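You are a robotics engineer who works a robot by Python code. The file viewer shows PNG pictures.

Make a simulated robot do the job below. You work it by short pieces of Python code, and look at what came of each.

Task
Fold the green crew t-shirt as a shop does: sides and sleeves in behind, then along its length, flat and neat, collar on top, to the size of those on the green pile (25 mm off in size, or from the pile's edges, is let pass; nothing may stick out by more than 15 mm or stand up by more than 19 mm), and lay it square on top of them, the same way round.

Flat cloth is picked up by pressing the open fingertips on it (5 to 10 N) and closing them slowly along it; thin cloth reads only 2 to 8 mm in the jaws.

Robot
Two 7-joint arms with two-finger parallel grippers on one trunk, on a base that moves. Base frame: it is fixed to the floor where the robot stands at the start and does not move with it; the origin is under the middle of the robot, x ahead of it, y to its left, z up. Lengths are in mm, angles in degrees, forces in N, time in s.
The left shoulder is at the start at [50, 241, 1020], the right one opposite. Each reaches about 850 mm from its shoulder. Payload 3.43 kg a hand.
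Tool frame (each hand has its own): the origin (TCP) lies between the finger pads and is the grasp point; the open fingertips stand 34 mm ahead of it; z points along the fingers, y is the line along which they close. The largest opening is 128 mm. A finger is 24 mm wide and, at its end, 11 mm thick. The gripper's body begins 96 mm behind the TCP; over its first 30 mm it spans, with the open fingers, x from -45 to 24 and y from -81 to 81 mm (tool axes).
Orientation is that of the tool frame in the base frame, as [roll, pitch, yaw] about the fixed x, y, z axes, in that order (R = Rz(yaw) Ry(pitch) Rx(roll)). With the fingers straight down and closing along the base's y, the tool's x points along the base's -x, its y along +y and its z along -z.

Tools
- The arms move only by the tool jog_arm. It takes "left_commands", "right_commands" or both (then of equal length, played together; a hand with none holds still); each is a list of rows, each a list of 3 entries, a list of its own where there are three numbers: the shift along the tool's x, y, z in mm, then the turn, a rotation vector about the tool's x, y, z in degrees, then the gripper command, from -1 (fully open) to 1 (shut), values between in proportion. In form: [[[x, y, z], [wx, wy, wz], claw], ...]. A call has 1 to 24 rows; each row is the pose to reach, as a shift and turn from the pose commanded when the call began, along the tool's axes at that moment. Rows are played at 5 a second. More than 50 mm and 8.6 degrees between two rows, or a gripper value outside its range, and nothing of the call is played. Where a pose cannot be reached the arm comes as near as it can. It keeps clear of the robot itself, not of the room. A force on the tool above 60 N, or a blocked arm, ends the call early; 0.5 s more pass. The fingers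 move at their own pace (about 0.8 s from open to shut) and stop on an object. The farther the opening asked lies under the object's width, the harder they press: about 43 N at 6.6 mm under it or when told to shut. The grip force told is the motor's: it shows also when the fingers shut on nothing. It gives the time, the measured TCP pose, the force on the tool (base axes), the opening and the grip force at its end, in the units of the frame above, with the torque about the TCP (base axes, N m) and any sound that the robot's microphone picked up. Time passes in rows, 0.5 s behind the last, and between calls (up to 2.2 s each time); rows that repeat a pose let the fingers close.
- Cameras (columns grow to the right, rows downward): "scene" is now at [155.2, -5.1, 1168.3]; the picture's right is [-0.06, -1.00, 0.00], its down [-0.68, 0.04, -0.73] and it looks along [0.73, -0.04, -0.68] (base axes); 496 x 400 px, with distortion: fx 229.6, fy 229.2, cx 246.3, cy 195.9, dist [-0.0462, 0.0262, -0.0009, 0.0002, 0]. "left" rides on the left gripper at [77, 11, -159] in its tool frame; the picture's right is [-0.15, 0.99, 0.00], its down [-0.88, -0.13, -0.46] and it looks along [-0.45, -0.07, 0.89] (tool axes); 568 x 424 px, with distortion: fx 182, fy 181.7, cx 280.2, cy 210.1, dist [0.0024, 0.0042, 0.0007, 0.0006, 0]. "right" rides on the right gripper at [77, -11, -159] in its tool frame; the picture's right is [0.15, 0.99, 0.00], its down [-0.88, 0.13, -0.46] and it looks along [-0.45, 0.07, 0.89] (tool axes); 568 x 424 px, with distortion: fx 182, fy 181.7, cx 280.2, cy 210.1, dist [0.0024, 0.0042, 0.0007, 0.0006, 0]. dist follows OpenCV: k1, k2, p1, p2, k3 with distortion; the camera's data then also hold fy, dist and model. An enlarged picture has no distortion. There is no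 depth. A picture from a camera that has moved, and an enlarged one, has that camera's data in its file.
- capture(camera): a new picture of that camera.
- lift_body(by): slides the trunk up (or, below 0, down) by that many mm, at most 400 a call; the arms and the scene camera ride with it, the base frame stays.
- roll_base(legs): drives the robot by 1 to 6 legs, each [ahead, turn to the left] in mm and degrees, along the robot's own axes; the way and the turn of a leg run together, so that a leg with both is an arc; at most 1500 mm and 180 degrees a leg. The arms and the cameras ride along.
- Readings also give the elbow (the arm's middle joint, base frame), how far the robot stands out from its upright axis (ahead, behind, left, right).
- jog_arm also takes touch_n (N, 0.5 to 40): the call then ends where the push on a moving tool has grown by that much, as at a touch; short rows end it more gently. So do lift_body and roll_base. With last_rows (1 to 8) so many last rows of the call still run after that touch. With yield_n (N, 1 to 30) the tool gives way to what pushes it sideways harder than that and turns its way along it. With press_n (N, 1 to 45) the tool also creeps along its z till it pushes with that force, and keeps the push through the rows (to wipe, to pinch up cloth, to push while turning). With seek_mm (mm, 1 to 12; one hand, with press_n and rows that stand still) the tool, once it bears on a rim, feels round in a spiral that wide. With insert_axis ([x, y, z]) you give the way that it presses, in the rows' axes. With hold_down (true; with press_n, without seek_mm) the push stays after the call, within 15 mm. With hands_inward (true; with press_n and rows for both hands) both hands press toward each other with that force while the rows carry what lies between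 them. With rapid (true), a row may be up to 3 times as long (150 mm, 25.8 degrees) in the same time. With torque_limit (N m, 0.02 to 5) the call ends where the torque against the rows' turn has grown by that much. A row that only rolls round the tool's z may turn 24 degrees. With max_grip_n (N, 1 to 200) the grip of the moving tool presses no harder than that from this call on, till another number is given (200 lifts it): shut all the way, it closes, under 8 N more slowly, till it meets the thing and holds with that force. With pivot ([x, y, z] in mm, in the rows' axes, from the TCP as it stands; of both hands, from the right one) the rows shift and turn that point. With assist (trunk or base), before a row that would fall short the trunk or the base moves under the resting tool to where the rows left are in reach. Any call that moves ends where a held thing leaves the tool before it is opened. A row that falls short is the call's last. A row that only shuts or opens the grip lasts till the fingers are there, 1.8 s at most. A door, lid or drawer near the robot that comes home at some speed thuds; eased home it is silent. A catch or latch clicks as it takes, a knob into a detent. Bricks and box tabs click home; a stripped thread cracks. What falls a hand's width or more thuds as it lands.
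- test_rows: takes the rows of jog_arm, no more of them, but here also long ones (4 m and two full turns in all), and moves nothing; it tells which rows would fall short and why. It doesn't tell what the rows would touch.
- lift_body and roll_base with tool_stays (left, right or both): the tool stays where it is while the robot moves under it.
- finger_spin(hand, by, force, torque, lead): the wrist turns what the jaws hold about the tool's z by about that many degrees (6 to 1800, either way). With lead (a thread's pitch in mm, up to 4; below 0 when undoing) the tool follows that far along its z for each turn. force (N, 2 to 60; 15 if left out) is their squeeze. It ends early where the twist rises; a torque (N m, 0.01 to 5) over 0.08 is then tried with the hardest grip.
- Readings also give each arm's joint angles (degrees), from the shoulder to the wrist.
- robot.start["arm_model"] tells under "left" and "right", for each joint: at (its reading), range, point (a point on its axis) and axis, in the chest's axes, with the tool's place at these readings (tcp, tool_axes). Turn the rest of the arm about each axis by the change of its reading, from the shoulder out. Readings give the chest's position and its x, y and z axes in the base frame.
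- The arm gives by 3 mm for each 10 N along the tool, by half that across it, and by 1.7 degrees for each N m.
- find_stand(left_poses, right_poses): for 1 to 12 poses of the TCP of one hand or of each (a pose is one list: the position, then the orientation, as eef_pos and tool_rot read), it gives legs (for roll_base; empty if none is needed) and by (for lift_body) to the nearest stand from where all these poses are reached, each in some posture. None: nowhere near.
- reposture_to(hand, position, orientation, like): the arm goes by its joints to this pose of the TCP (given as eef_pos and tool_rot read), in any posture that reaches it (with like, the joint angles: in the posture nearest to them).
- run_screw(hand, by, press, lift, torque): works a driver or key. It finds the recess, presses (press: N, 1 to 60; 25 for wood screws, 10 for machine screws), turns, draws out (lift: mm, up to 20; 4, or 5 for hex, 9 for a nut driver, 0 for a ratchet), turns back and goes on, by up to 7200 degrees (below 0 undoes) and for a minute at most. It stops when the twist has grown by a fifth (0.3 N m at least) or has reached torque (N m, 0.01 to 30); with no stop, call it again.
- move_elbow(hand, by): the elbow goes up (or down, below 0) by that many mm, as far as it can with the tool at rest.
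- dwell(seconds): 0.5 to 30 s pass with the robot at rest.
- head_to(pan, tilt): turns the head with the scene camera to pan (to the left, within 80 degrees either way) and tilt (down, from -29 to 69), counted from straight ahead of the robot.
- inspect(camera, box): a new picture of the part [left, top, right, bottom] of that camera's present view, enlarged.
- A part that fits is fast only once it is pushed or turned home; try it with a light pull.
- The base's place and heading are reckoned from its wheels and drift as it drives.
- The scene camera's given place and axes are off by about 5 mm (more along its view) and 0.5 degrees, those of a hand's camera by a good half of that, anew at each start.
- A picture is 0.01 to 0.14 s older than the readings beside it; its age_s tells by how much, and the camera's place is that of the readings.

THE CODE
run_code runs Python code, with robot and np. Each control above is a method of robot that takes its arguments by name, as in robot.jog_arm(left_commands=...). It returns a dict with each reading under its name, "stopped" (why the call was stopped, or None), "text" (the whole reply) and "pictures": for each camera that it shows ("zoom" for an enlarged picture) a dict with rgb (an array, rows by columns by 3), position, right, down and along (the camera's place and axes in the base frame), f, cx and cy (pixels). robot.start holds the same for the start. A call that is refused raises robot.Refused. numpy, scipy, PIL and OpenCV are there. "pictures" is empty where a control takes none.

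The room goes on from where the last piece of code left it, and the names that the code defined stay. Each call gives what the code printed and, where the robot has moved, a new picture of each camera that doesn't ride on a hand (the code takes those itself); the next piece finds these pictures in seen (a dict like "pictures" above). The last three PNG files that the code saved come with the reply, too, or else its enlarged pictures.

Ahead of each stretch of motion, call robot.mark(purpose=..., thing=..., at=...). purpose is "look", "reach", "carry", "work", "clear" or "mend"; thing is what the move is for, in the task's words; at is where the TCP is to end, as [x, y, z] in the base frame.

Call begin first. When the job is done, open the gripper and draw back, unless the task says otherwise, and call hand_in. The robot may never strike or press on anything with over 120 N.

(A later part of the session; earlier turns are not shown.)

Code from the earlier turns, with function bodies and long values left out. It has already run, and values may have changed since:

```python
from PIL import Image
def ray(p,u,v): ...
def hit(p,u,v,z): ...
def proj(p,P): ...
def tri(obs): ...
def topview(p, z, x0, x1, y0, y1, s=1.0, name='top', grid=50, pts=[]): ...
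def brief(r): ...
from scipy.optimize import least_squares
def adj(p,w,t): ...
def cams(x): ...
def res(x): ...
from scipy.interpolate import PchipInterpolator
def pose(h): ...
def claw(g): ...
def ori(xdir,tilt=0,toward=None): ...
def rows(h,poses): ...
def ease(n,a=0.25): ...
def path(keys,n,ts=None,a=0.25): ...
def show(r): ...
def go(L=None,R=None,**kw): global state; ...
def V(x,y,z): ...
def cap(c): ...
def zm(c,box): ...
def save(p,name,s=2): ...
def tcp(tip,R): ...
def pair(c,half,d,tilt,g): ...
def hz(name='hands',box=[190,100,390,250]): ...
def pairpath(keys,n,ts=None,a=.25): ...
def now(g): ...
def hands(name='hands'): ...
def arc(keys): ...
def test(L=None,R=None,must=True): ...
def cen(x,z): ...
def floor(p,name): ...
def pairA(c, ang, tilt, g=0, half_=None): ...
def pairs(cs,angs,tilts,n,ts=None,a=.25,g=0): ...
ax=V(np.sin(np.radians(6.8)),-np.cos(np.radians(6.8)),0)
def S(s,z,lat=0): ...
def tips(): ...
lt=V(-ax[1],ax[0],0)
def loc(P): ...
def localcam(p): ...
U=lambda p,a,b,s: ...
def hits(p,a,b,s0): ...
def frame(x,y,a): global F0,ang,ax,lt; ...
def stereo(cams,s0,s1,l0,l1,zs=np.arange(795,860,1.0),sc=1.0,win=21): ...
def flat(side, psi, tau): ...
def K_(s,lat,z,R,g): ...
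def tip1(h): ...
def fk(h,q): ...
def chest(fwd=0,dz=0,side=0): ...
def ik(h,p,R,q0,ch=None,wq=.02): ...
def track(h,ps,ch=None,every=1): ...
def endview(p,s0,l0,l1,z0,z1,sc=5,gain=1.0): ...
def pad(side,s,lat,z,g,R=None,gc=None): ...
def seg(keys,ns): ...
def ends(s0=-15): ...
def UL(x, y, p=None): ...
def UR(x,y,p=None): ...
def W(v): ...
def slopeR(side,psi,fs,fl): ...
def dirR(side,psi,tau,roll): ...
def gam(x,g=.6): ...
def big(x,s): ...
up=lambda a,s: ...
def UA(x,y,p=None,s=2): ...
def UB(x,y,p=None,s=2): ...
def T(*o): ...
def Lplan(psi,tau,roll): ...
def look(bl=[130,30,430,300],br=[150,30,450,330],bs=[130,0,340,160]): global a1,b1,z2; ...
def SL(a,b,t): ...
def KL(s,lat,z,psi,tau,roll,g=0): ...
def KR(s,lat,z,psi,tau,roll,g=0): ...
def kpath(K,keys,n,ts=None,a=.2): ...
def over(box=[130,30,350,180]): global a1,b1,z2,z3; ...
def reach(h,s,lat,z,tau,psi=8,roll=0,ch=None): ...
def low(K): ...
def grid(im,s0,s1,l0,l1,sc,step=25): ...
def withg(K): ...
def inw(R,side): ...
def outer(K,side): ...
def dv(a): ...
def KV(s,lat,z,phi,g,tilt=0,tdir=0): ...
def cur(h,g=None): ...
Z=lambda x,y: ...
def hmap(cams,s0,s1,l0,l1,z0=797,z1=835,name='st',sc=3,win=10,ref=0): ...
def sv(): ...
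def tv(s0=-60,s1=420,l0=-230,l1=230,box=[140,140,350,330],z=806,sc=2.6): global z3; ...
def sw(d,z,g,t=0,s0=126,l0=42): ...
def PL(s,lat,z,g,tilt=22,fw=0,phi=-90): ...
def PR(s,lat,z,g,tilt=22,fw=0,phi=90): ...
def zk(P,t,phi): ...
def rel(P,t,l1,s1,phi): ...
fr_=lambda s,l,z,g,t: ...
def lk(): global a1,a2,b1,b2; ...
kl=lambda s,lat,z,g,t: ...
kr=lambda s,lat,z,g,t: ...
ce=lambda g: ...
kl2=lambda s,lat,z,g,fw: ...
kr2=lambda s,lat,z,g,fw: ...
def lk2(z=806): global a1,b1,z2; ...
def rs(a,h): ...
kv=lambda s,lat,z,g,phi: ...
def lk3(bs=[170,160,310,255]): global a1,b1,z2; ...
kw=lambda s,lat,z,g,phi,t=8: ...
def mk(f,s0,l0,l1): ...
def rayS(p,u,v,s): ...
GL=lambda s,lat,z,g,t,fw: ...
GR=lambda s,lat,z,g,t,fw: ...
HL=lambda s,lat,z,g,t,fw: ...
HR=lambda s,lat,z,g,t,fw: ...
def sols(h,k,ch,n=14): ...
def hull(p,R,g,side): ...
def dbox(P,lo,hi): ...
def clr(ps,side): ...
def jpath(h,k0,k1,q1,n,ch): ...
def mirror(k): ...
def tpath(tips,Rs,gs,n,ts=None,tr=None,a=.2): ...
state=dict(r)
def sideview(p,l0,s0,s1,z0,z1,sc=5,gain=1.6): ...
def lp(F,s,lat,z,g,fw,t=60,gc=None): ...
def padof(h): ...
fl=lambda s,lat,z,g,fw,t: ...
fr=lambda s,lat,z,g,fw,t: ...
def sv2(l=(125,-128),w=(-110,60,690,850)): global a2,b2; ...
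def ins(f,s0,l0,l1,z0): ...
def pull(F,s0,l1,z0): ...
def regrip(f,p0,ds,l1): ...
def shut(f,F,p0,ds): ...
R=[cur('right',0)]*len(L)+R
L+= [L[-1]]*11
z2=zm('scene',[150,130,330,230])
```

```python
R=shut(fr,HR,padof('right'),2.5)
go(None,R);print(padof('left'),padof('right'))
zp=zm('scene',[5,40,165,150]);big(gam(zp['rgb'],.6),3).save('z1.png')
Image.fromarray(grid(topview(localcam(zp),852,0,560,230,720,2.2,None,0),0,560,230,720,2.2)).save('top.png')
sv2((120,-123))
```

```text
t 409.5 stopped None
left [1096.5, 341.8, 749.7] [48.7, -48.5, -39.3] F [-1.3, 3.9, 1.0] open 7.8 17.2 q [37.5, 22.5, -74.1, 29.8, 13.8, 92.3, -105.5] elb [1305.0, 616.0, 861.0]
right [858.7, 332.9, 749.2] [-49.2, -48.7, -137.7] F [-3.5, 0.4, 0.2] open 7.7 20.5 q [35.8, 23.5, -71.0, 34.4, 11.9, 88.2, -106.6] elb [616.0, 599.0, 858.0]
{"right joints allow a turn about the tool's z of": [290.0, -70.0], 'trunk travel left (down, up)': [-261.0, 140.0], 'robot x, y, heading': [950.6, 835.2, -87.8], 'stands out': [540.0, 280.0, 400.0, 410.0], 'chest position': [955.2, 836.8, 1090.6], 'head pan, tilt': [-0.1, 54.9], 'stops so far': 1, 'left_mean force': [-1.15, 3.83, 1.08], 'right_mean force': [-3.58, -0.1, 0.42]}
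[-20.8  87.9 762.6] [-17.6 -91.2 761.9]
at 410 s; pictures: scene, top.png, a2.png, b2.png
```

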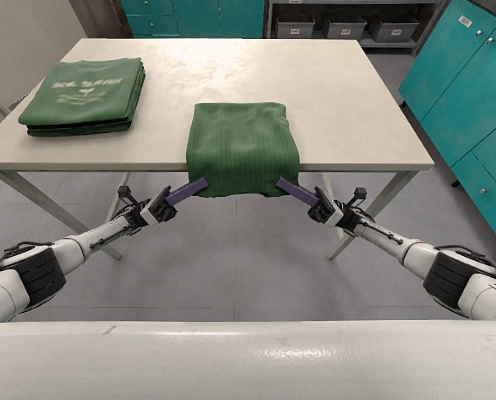

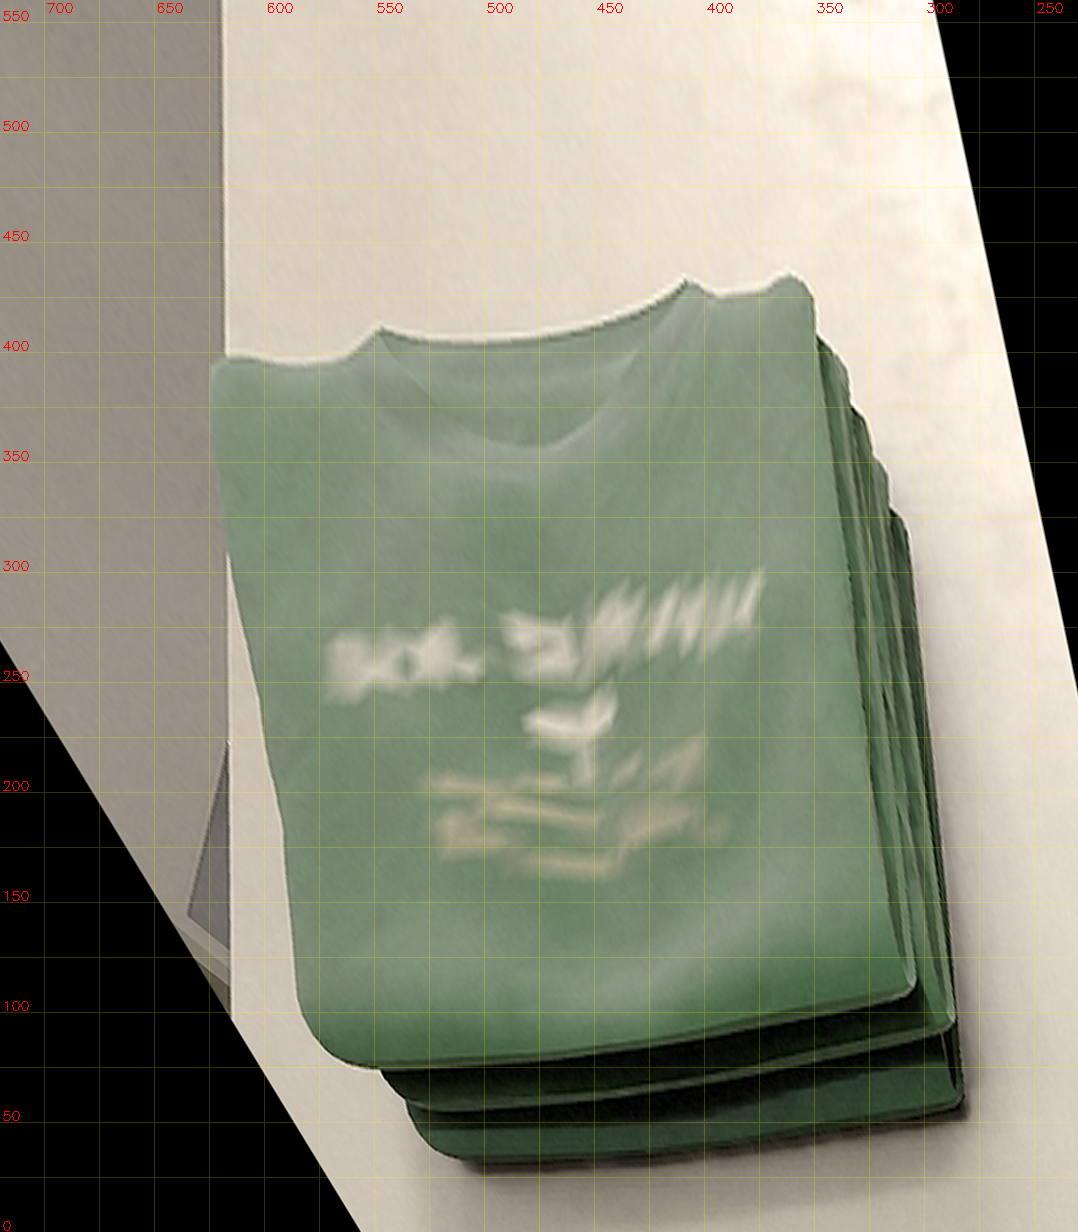

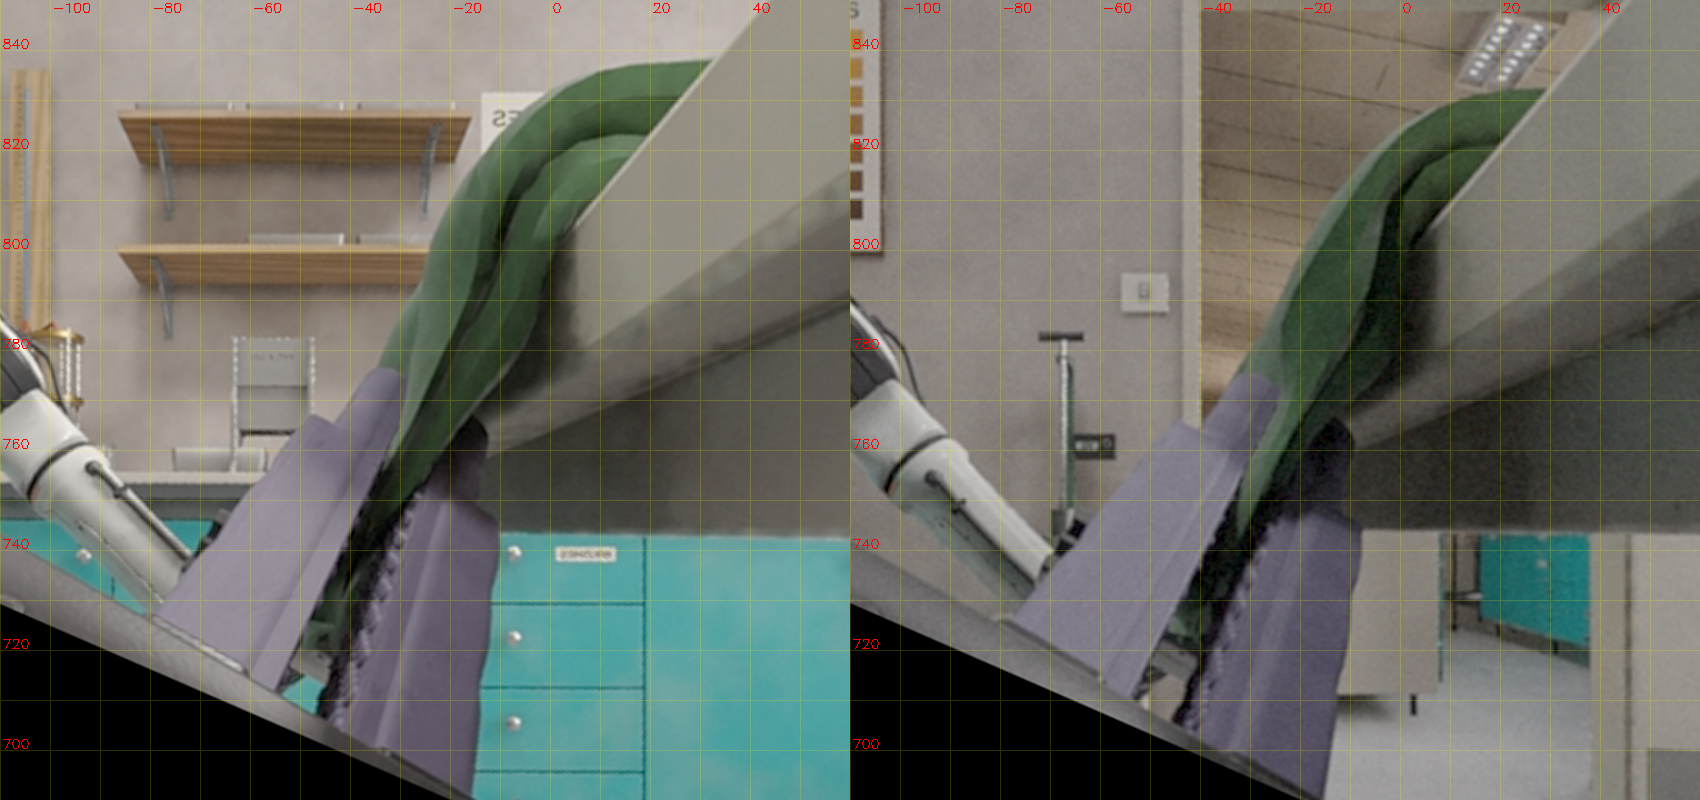

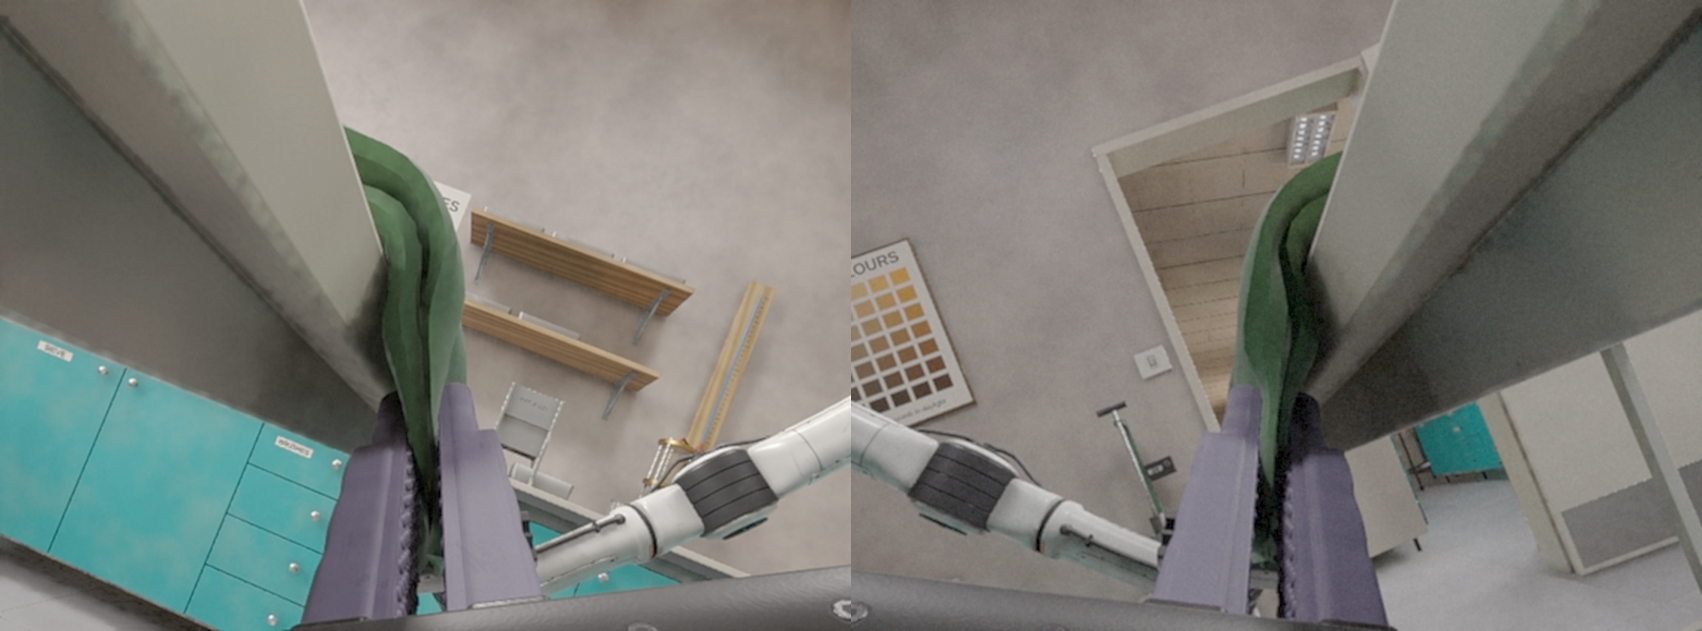

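```python
b1=zm('right',[300,120,568,320]);z2=zm('scene',[0,0,200,280])
big(gam(b1['rgb'],.7),2).save('b2.png');big(gam(z2['rgb'],.7),2).save('z1.png')
print(localcam(b1)['position'],b1['rgb'].shape,z2['rgb'].shape)
s_=cap('scene')
for px in((120,259),(331,259)): print(loc(hit(s_,*px,0)))
for px in((82,39),(0,124)): print(loc(hit(s_,*px,799)))
```

```text
[ -44.57 -297.4   743.46] (421, 568, 3) (394, 496, 3)
[ 13.3 677.6   0. ]
[  28.9 -480.4    0. ]
[705.7 702.6 799. ]
[140.5 700.7 799. ]
at 410 s; pictures: b2.png, z1.png
```

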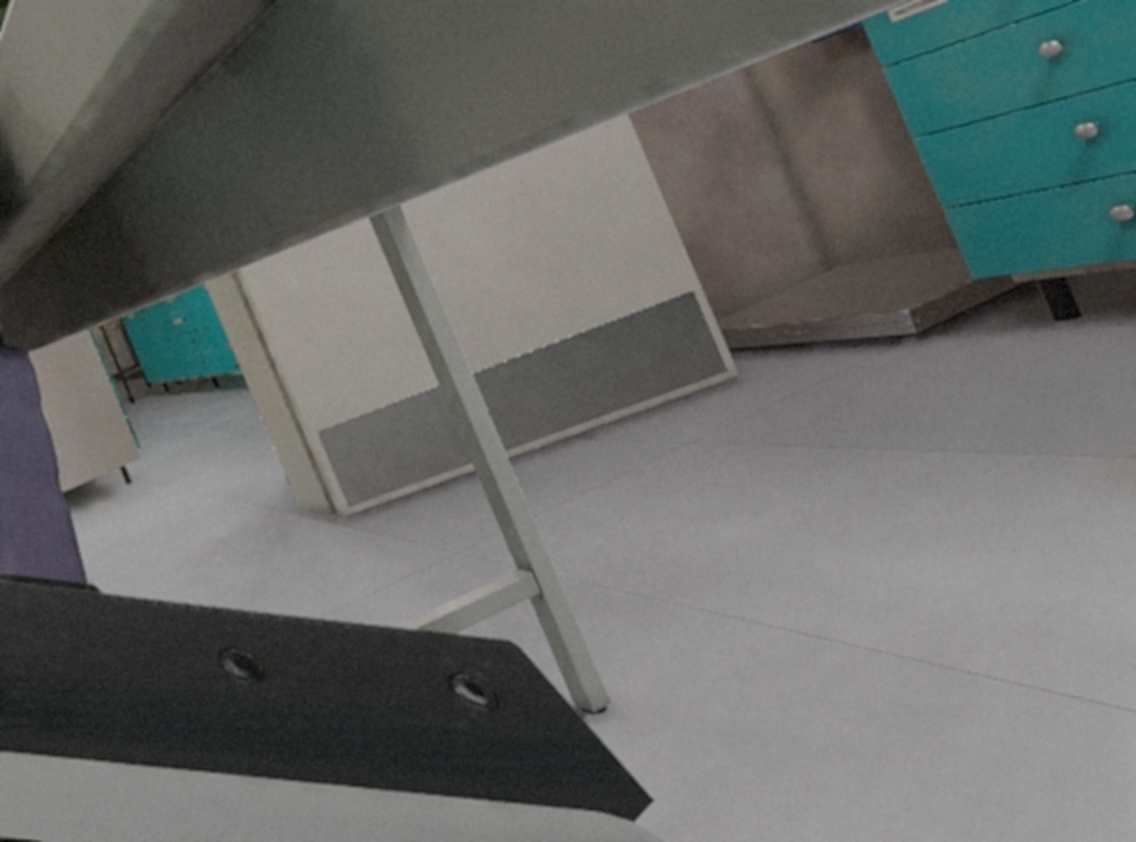

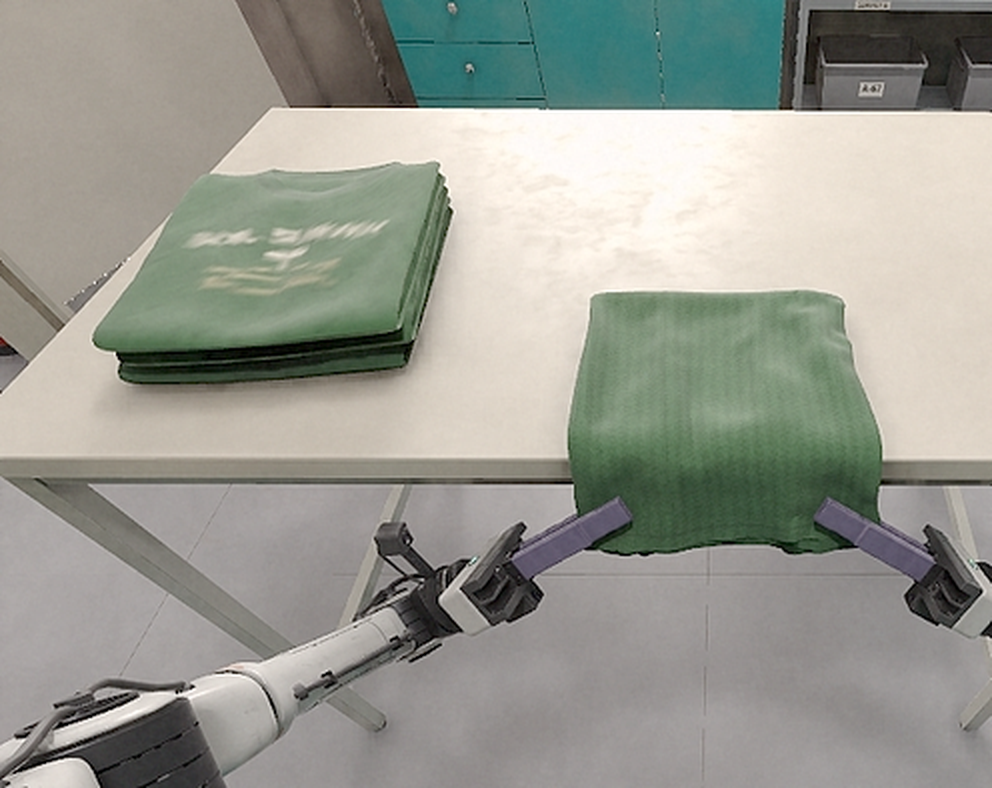

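```python
for px in((345,515),(735,378),(595,712),(305,508)): print(loc(hit(b1,up(px[0],2),up(px[1],2),0)))
print('base',loc(V(*state['chest position'])),tip1('left'),tip1('right'))
tl,tr_=tip1('left'),tip1('right')
def liftkeys(t,ds): 
    return [(t[0],t[1],t[2],0,60,150),(-42+ds,t[1],800,0,60,105),(-32+ds,t[1],862,0,60,58),(8+ds,t[1],950,0,60,28),(62+ds,t[1],1040,0,60,14),(92+ds,t[1],1110,0,60,10)]
ts=[0,.2,.42,.62,.82,1]
L=kpath(HL,liftkeys(tl,0),24,ts,.06);R=kpath(HR,liftkeys(tr_,3),24,ts,.06)
print(max((a[1].inv()*b[1]).magnitude()*57.3 for a,b in zip(L,L[1:])))
test(L,R,False);print([c[0] for c in clr(L,1)]);track('left',L,every=2)
```

```text
[1030.8 1731.9    0. ]
[1991.4 1482.1    0. ]
[696.7 689.4   0. ]
[1022.8 1918.1    0. ]
base [-530.9  -11.8 1090.6] [-24.2  87.9 764.6] [-21.  -91.1 763.9]
9.750658404173763
every row is in reach
[16, 21, 25, 28, 30, 31, 33, 38, 46, 56, 69, 85, 103, 122, 142, 162, 182, 201, 220, 238, 256, 273, 289, 299]
2 [ 33.  38. -75.  61.  19.  70. -97.] 0.0 [ 194.  418. -211.]
4 [ 33.  50. -77.  82.  25.  52. -86.] 0.0 [ 171.  466. -176.]
6 [ 39.  59. -80.  97.  29.  36. -70.] 0.0 [ 164.  496. -136.]
8 [ 54.  65. -90. 106.  27.  23. -44.] 0.0 [172. 513. -87.]
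10 [  81.   66. -109.  110.   15.   18.   -8.] 0.0 [191. 516. -30.]
12 [ 100.   62. -121.  107.   -3.   23.   34.] 0.0 [208. 508.  16.]
14 [ 104.   58. -117.   99.  -17.   34.   65.] 0.0 [226. 495.  36.]
16 [ 105.   53. -110.   90.  -22.   46.   81.] 0.0 [245. 479.  44.]
18 [ 105.   47. -104.   77.  -23.   57.   90.] 0.0 [269. 455.  53.]
20 [ 106.   41. -101.   65.  -24.   66.   95.] 0.0 [289. 429.  62.]
22 [107.  35. -98.  54. -24.  74.  98.] 0.0 [305. 403.  73.]
24 [108.  30. -96.  44. -25.  80. 100.] 0.0 [316. 380.  82.]
at 410 s; pictures: scene
```

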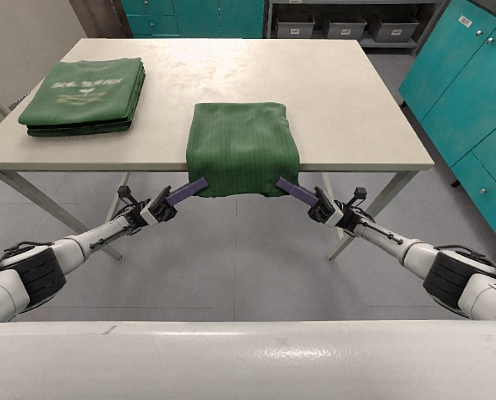

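```python
def camat(k,side):
    p,R,_=k;c=cap('left' if side>0 else 'right');h='left' if side>0 else 'right';p0,R0=pose(h);q=dict(c);D=R*R0.inv()
    q['position']=p+D.apply(c['position']-p0)
    for a in('right','down','along'): q[a]=D.apply(c[a])
    return q
cl=camat(kl2(-41.8,90,849.7,0,0),1);cr=camat(kr2(-41.2,-90,849.4,0,0),-1)
for nm,a,b in(('Lwheel front outer',(464,272),(1243-852,88)),('Lwheel front inner',(464,228),(1245-852,135)),('Rwheel front outer',(457,85),(1227-852,272)),('Rwheel inner',(455,135),(1227-852,228))):
    P,e=T(U(cl,*a,1.5),U(cr,*b,1.5));print(nm,P+V(321,0,0),e)
```

```text
Lwheel front outer [207.9 134.3 563.3] [3.5 3.5]
Lwheel front inner [222.   55.6 652.7] [3.4 3.4]
Rwheel front outer [ 212.7 -134.4  579.2] [5.1 5.1]
Rwheel inner [218.4 -60.2 636.3] [2.8 2.8]
at 410 s; pictures: none, as the robot has not moved
```

```python
inc=np.array([3,6]+[8]*13+[7,6,5,4,3,2,1,.5,.2]);fw=150-np.cumsum(inc);print(fw)
rowk=[0,7,12,16,20,24]
def lift(F,t,ds):
    f=PchipInterpolator(rowk,np.array([(t[0],t[2]),(-42+ds,803),(-30+ds,862),(2+ds,950),(24+ds,1085),(26+ds,1168)]))
    return [F(f(i+1)[0],t[1]+np.sign(t[1])*min(1.,i/8),f(i+1)[1],0,60,fw[i]) for i in range(24)]
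L=lift(HL,tl,0);R=lift(HR,tr_,3)
test(L,R);print(min(c[0] for c in clr(L,1)),max(np.linalg.norm(a[0]-b[0]) for a,b in zip(L,L[1:])))
robot.mark(purpose='carry',thing='folded green t-shirt',at=[float(x) for x in L[-1][0]])
go(L,R);print(tip1('left'),tip1('right'))
a1,b1=hands('hz');z2=zm('scene',[150,0,330,170]);big(gam(z2['rgb'],.6),3).save('z1.png')
Image.fromarray(np.hstack([sideview(a1,130,-100,160,840,1270,2.4),sideview(b1,-133,-100,160,840,1270,2.4)])).save('a2.png')
```

```text
[147.  141.  133.  125.  117.  109.  101.   93.   85.   77.   69.   61.   53.   45.   37.   30.   24.   19.   15.   12.   10.    9.    8.5   8.3]
every row is in reach
17 38.15612546766576
t 414.9 stopped None
left [1098.5, 286.3, 1185.1] [163.0, 58.6, -13.5] F [-0.5, 2.7, -0.3] open 7.7 16.5 q [130.4, 35.9, -124.0, 62.7, -2.7, 74.2, 99.2] elb [1374.0, 596.0, 1250.0]
right [859.3, 276.1, 1184.4] [-163.6, 59.2, -164.3] F [-1.0, 0.8, 0.3] open 7.5 19.6 q [129.7, 36.5, -121.9, 64.5, -4.5, 71.7, 101.6] elb [553.0, 566.0, 1247.0]
{"left joints allow a turn about the tool's z of": [290.0, -80.0], "right joints allow a turn about the tool's z of": [80.0, -300.0], 'trunk travel left (down, up)': [-261.0, 140.0], 'robot x, y, heading': [950.6, 835.2, -87.8], 'stands out': [620.0, 280.0, 480.0, 480.0], 'chest position': [955.2, 836.6, 1089.6], 'head pan, tilt': [-0.1, 54.9], 'stops so far': 1}
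[  25.4   88.6 1168.2] [  29.7  -91.9 1167.7]
at 416 s; pictures: scene, hz.png, z1.png, a2.png
```

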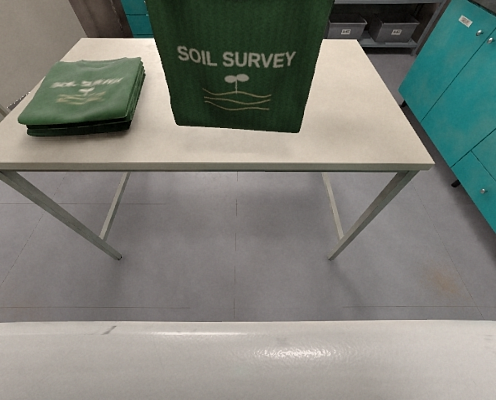

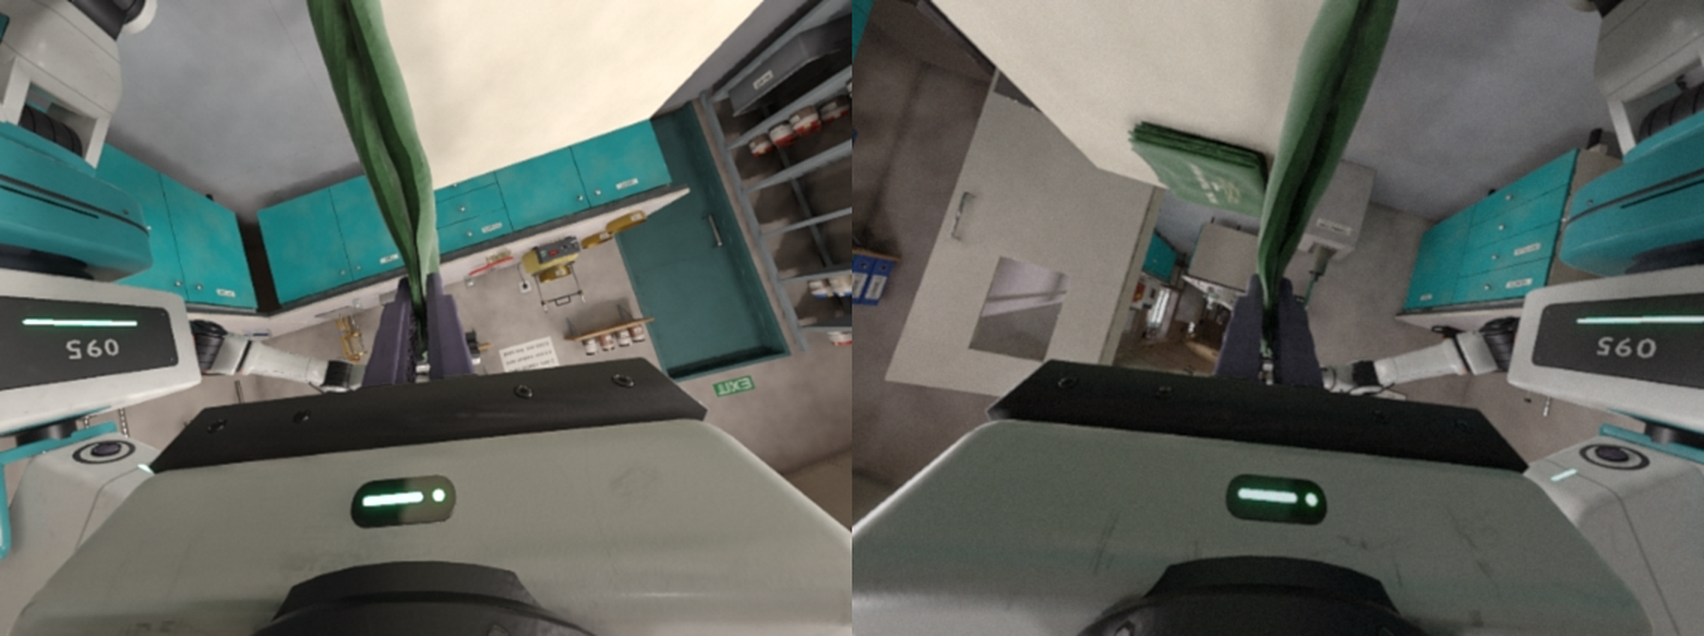

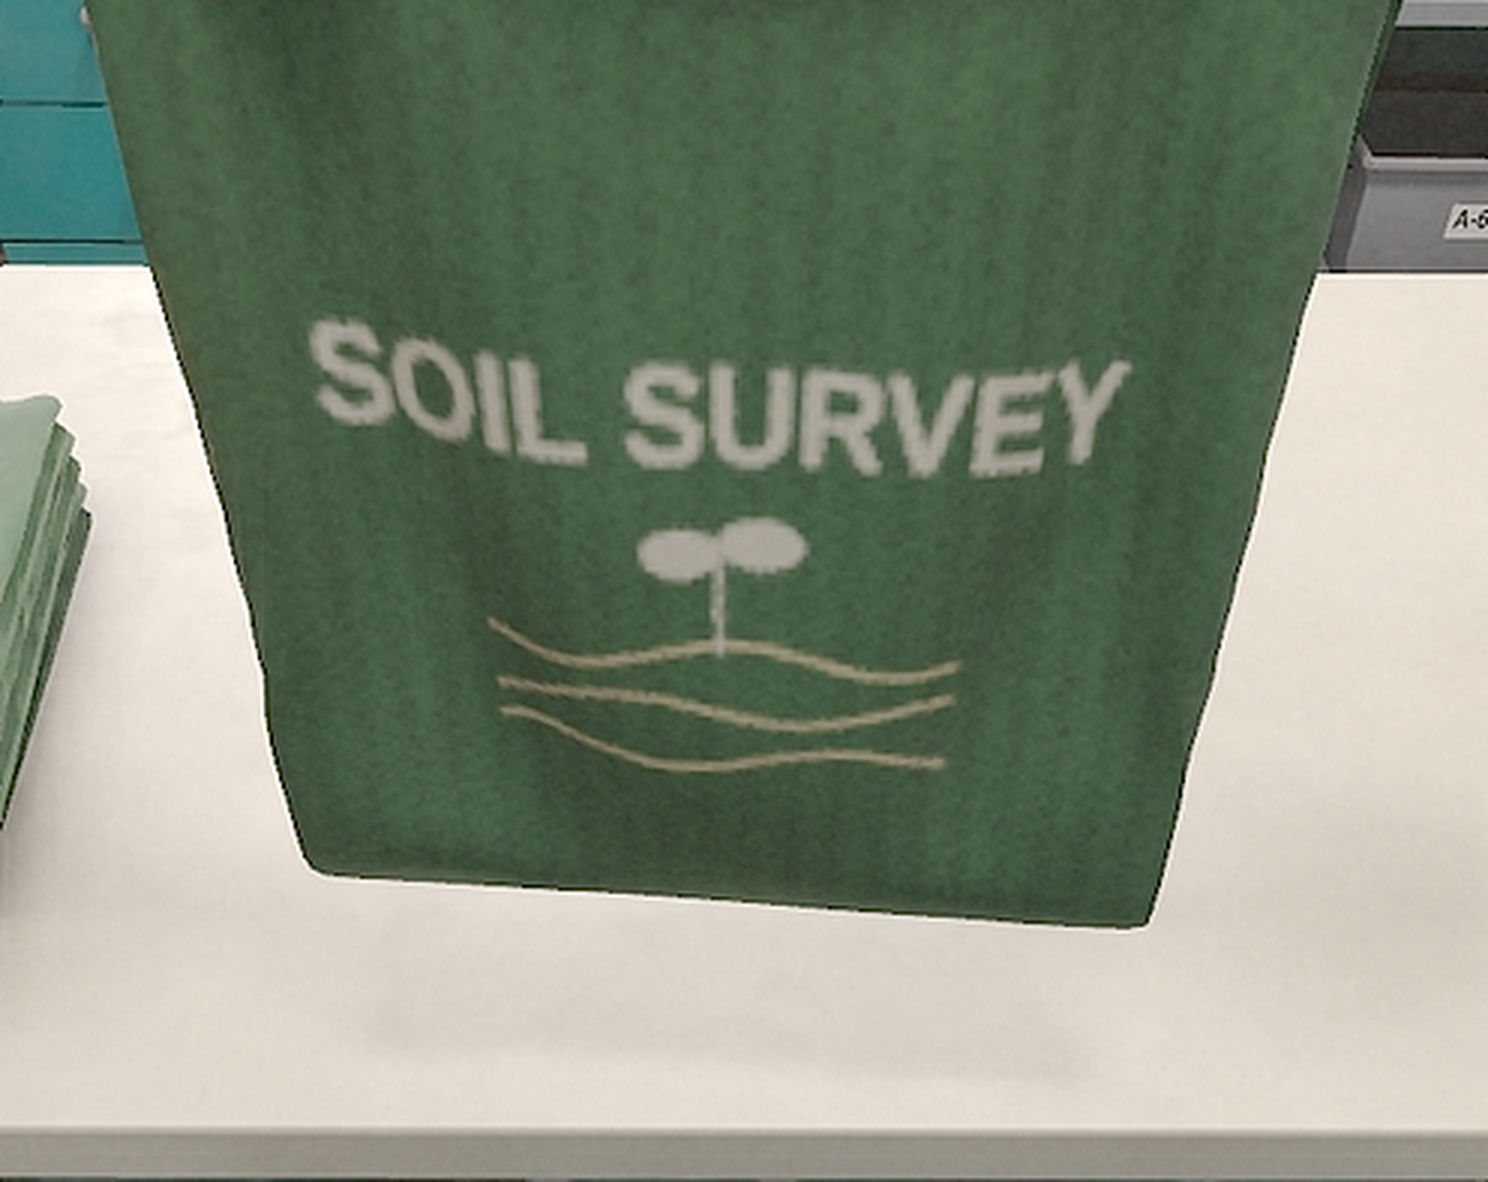

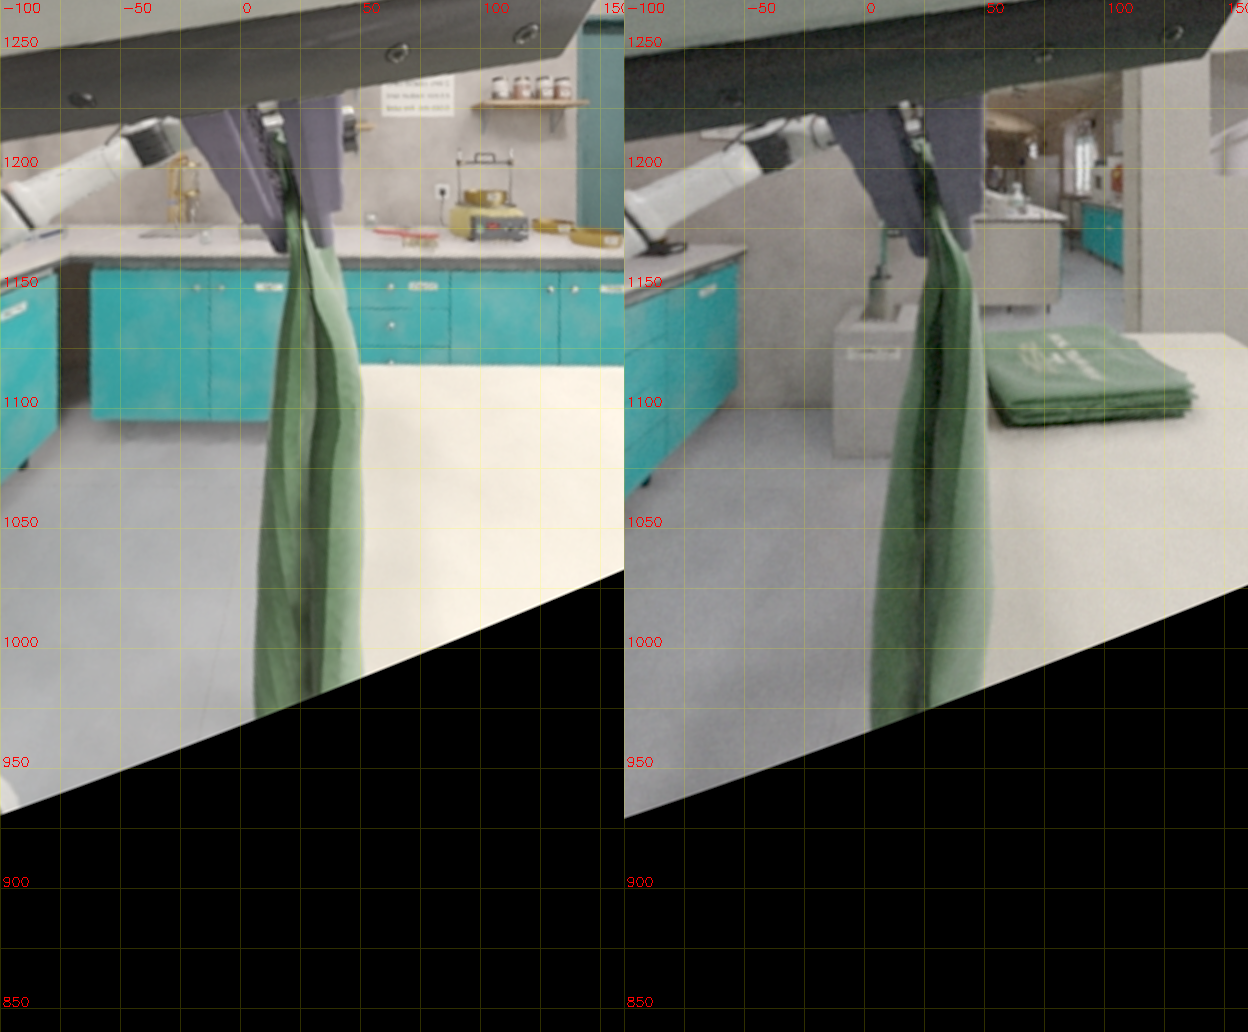

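```python
for px in((315,872),(730,900),(1148,925)): print([rayS(z2,up(px[0],3),up(px[1],3),s_) for s_ in(5,25)])
def sim(legs,s,l,h):
    for d,t in legs:
        n=100
        for i in range(n): h+=t/n/2;s+=d/n*np.cos(np.radians(h));l+=d/n*np.sin(np.radians(h));h+=t/n/2
    return np.array([s,l,h])
M=np.array(state['chest axes']);h0=np.degrees(np.arctan2(M[0]@lt,M[0]@ax));b0=loc(V(*state['chest position']));print(b0,h0)
f=lambda x:sim([[0,x[0]],[x[1],0],[110,7.2-h0-x[0]]],b0[0],b0[1],h0)[:2]-[-330,384]
x=least_squares(f,[65,350]).x;legs=[[0,round(x[0],1)],[round(x[1]),0],[110,round(7.2-h0-x[0],1)]];print(legs,sim(legs,b0[0],b0[1],h0))
```

```text
[array([  5. , 136.8, 909.5]), array([ 25. , 144.3, 893.5])]
[array([  5. ,   8.9, 900.6]), array([ 25. ,   9.9, 884.1])]
[array([   5. , -123.9,  892.6]), array([  25. , -129.6,  875.7])]
[-530.7  -11.8 1089.6] 0.6572688097551121
[[0, np.float64(69.5)], [351, 0], [110, np.float64(-63.0)]] [-329.92  383.66    7.16]
at 416 s; pictures: none, as the robot has not moved
```

```python
robot.mark(purpose='carry',thing='folded green t-shirt',at=[float(x) for x in S(215,1185,550)])
r=robot.roll_base(legs=[[0,69.5],[351,0],[110,-63.0]]);state=dict(r);show(r)
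M=np.array(state['chest axes']);print(loc(V(*state['chest position'])),np.degrees(np.arctan2(M[0]@lt,M[0]@ax)),tip1('left'),tip1('right'))
a1,b1=hands('hz');z2=zm('scene',[120,0,380,260]);big(gam(z2['rgb'],.6),3).save('z1.png')
```

```text
t 424.0 stopped None
left [1584.2, 130.9, 1184.6] [163.7, 58.7, -3.5] F [-1.7, 3.4, 0.4] open 7.7 16.2 q [130.1, 35.7, -123.8, 62.4, -2.8, 74.4, 99.6] elb [1805.0, 480.0, 1249.0]
right [1350.2, 82.4, 1184.7] [-164.0, 58.8, -155.2] F [-1.8, 1.2, -1.2] open 7.3 19.3 q [129.7, 36.2, -121.9, 64.0, -4.8, 72.2, 101.9] elb [1002.0, 318.0, 1248.0]
{'trunk travel left (down, up)': [-261.0, 140.0], 'robot x, y, heading': [1352.2, 647.2, -78.6], 'stands out': [620.0, 280.0, 480.0, 480.0], 'chest position': [1353.9, 651.3, 1089.6], 'head pan, tilt': [-0.1, 54.9], 'stops so far': 1}
[-335.7  382.2 1089.6] 9.9964530692057 [ 197.3  571.1 1167.6] [ 230.4  394.  1167.8]
at 425 s; pictures: scene, hz.png, z1.png
```

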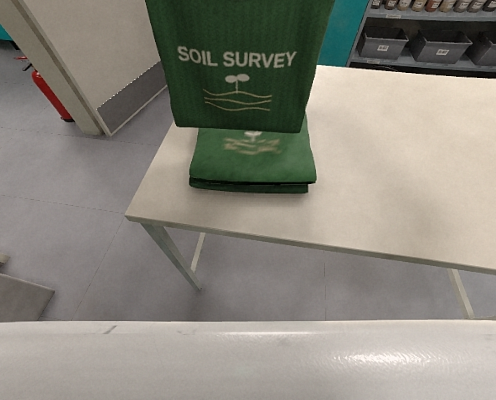

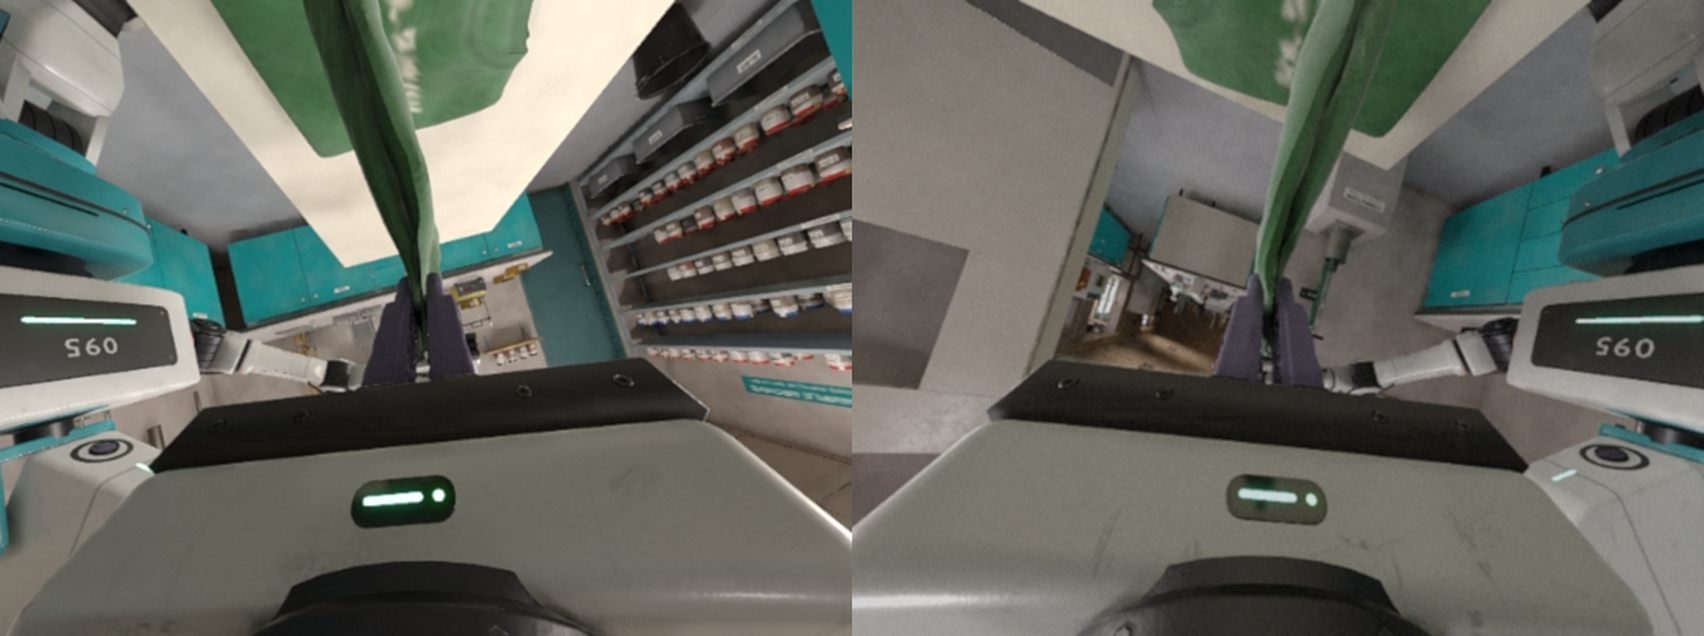

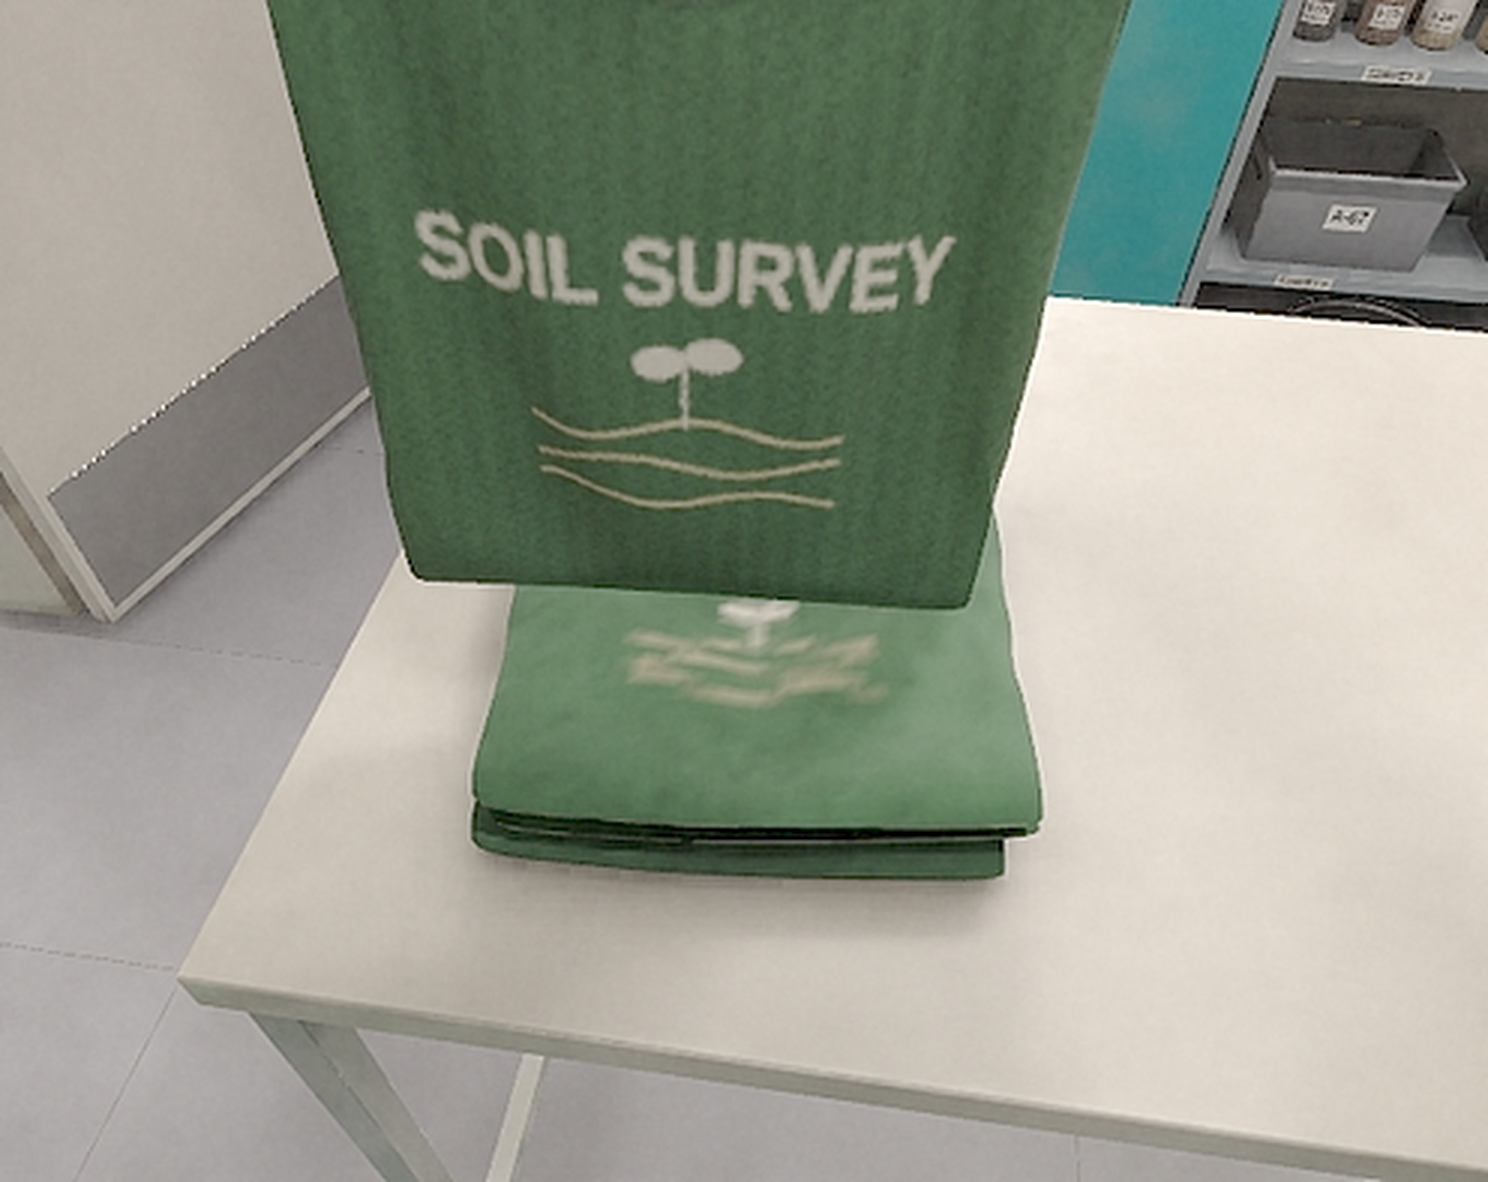

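```python
for px in((180,975),(800,1058),(1488,1150)): print('edge',loc(hit(z2,up(px[0],3),up(px[1],3),799)))
print('leg foot',loc(hit(cap('scene'),198,290,0)))
a1=zm('left',[140,0,380,150]);b1=zm('right',[180,0,420,150]);z3=zm('scene',[170,110,335,205])
ims=[grid(topview(localcam(p),850,30,500,260,660,1.5,None,0),30,500,260,660,1.5) for p in(a1,z3,b1)]
Image.fromarray(np.hstack(ims)).save('top.png');big(gam(z3['rgb'],.55),3).save('z1.png')
Image.fromarray(gam(np.hstack([rs(a1['rgb'],631),rs(b1['rgb'],631)]),.7)).save('a2.png')
```

```text
edge [ -3.5 700.8 799. ]
edge [  5.3 405.2 799. ]
edge [ 14.2 107.1 799. ]
leg foot [ 10.9 682.6   0. ]
at 427 s; pictures: top.png, z1.png, a2.png
```

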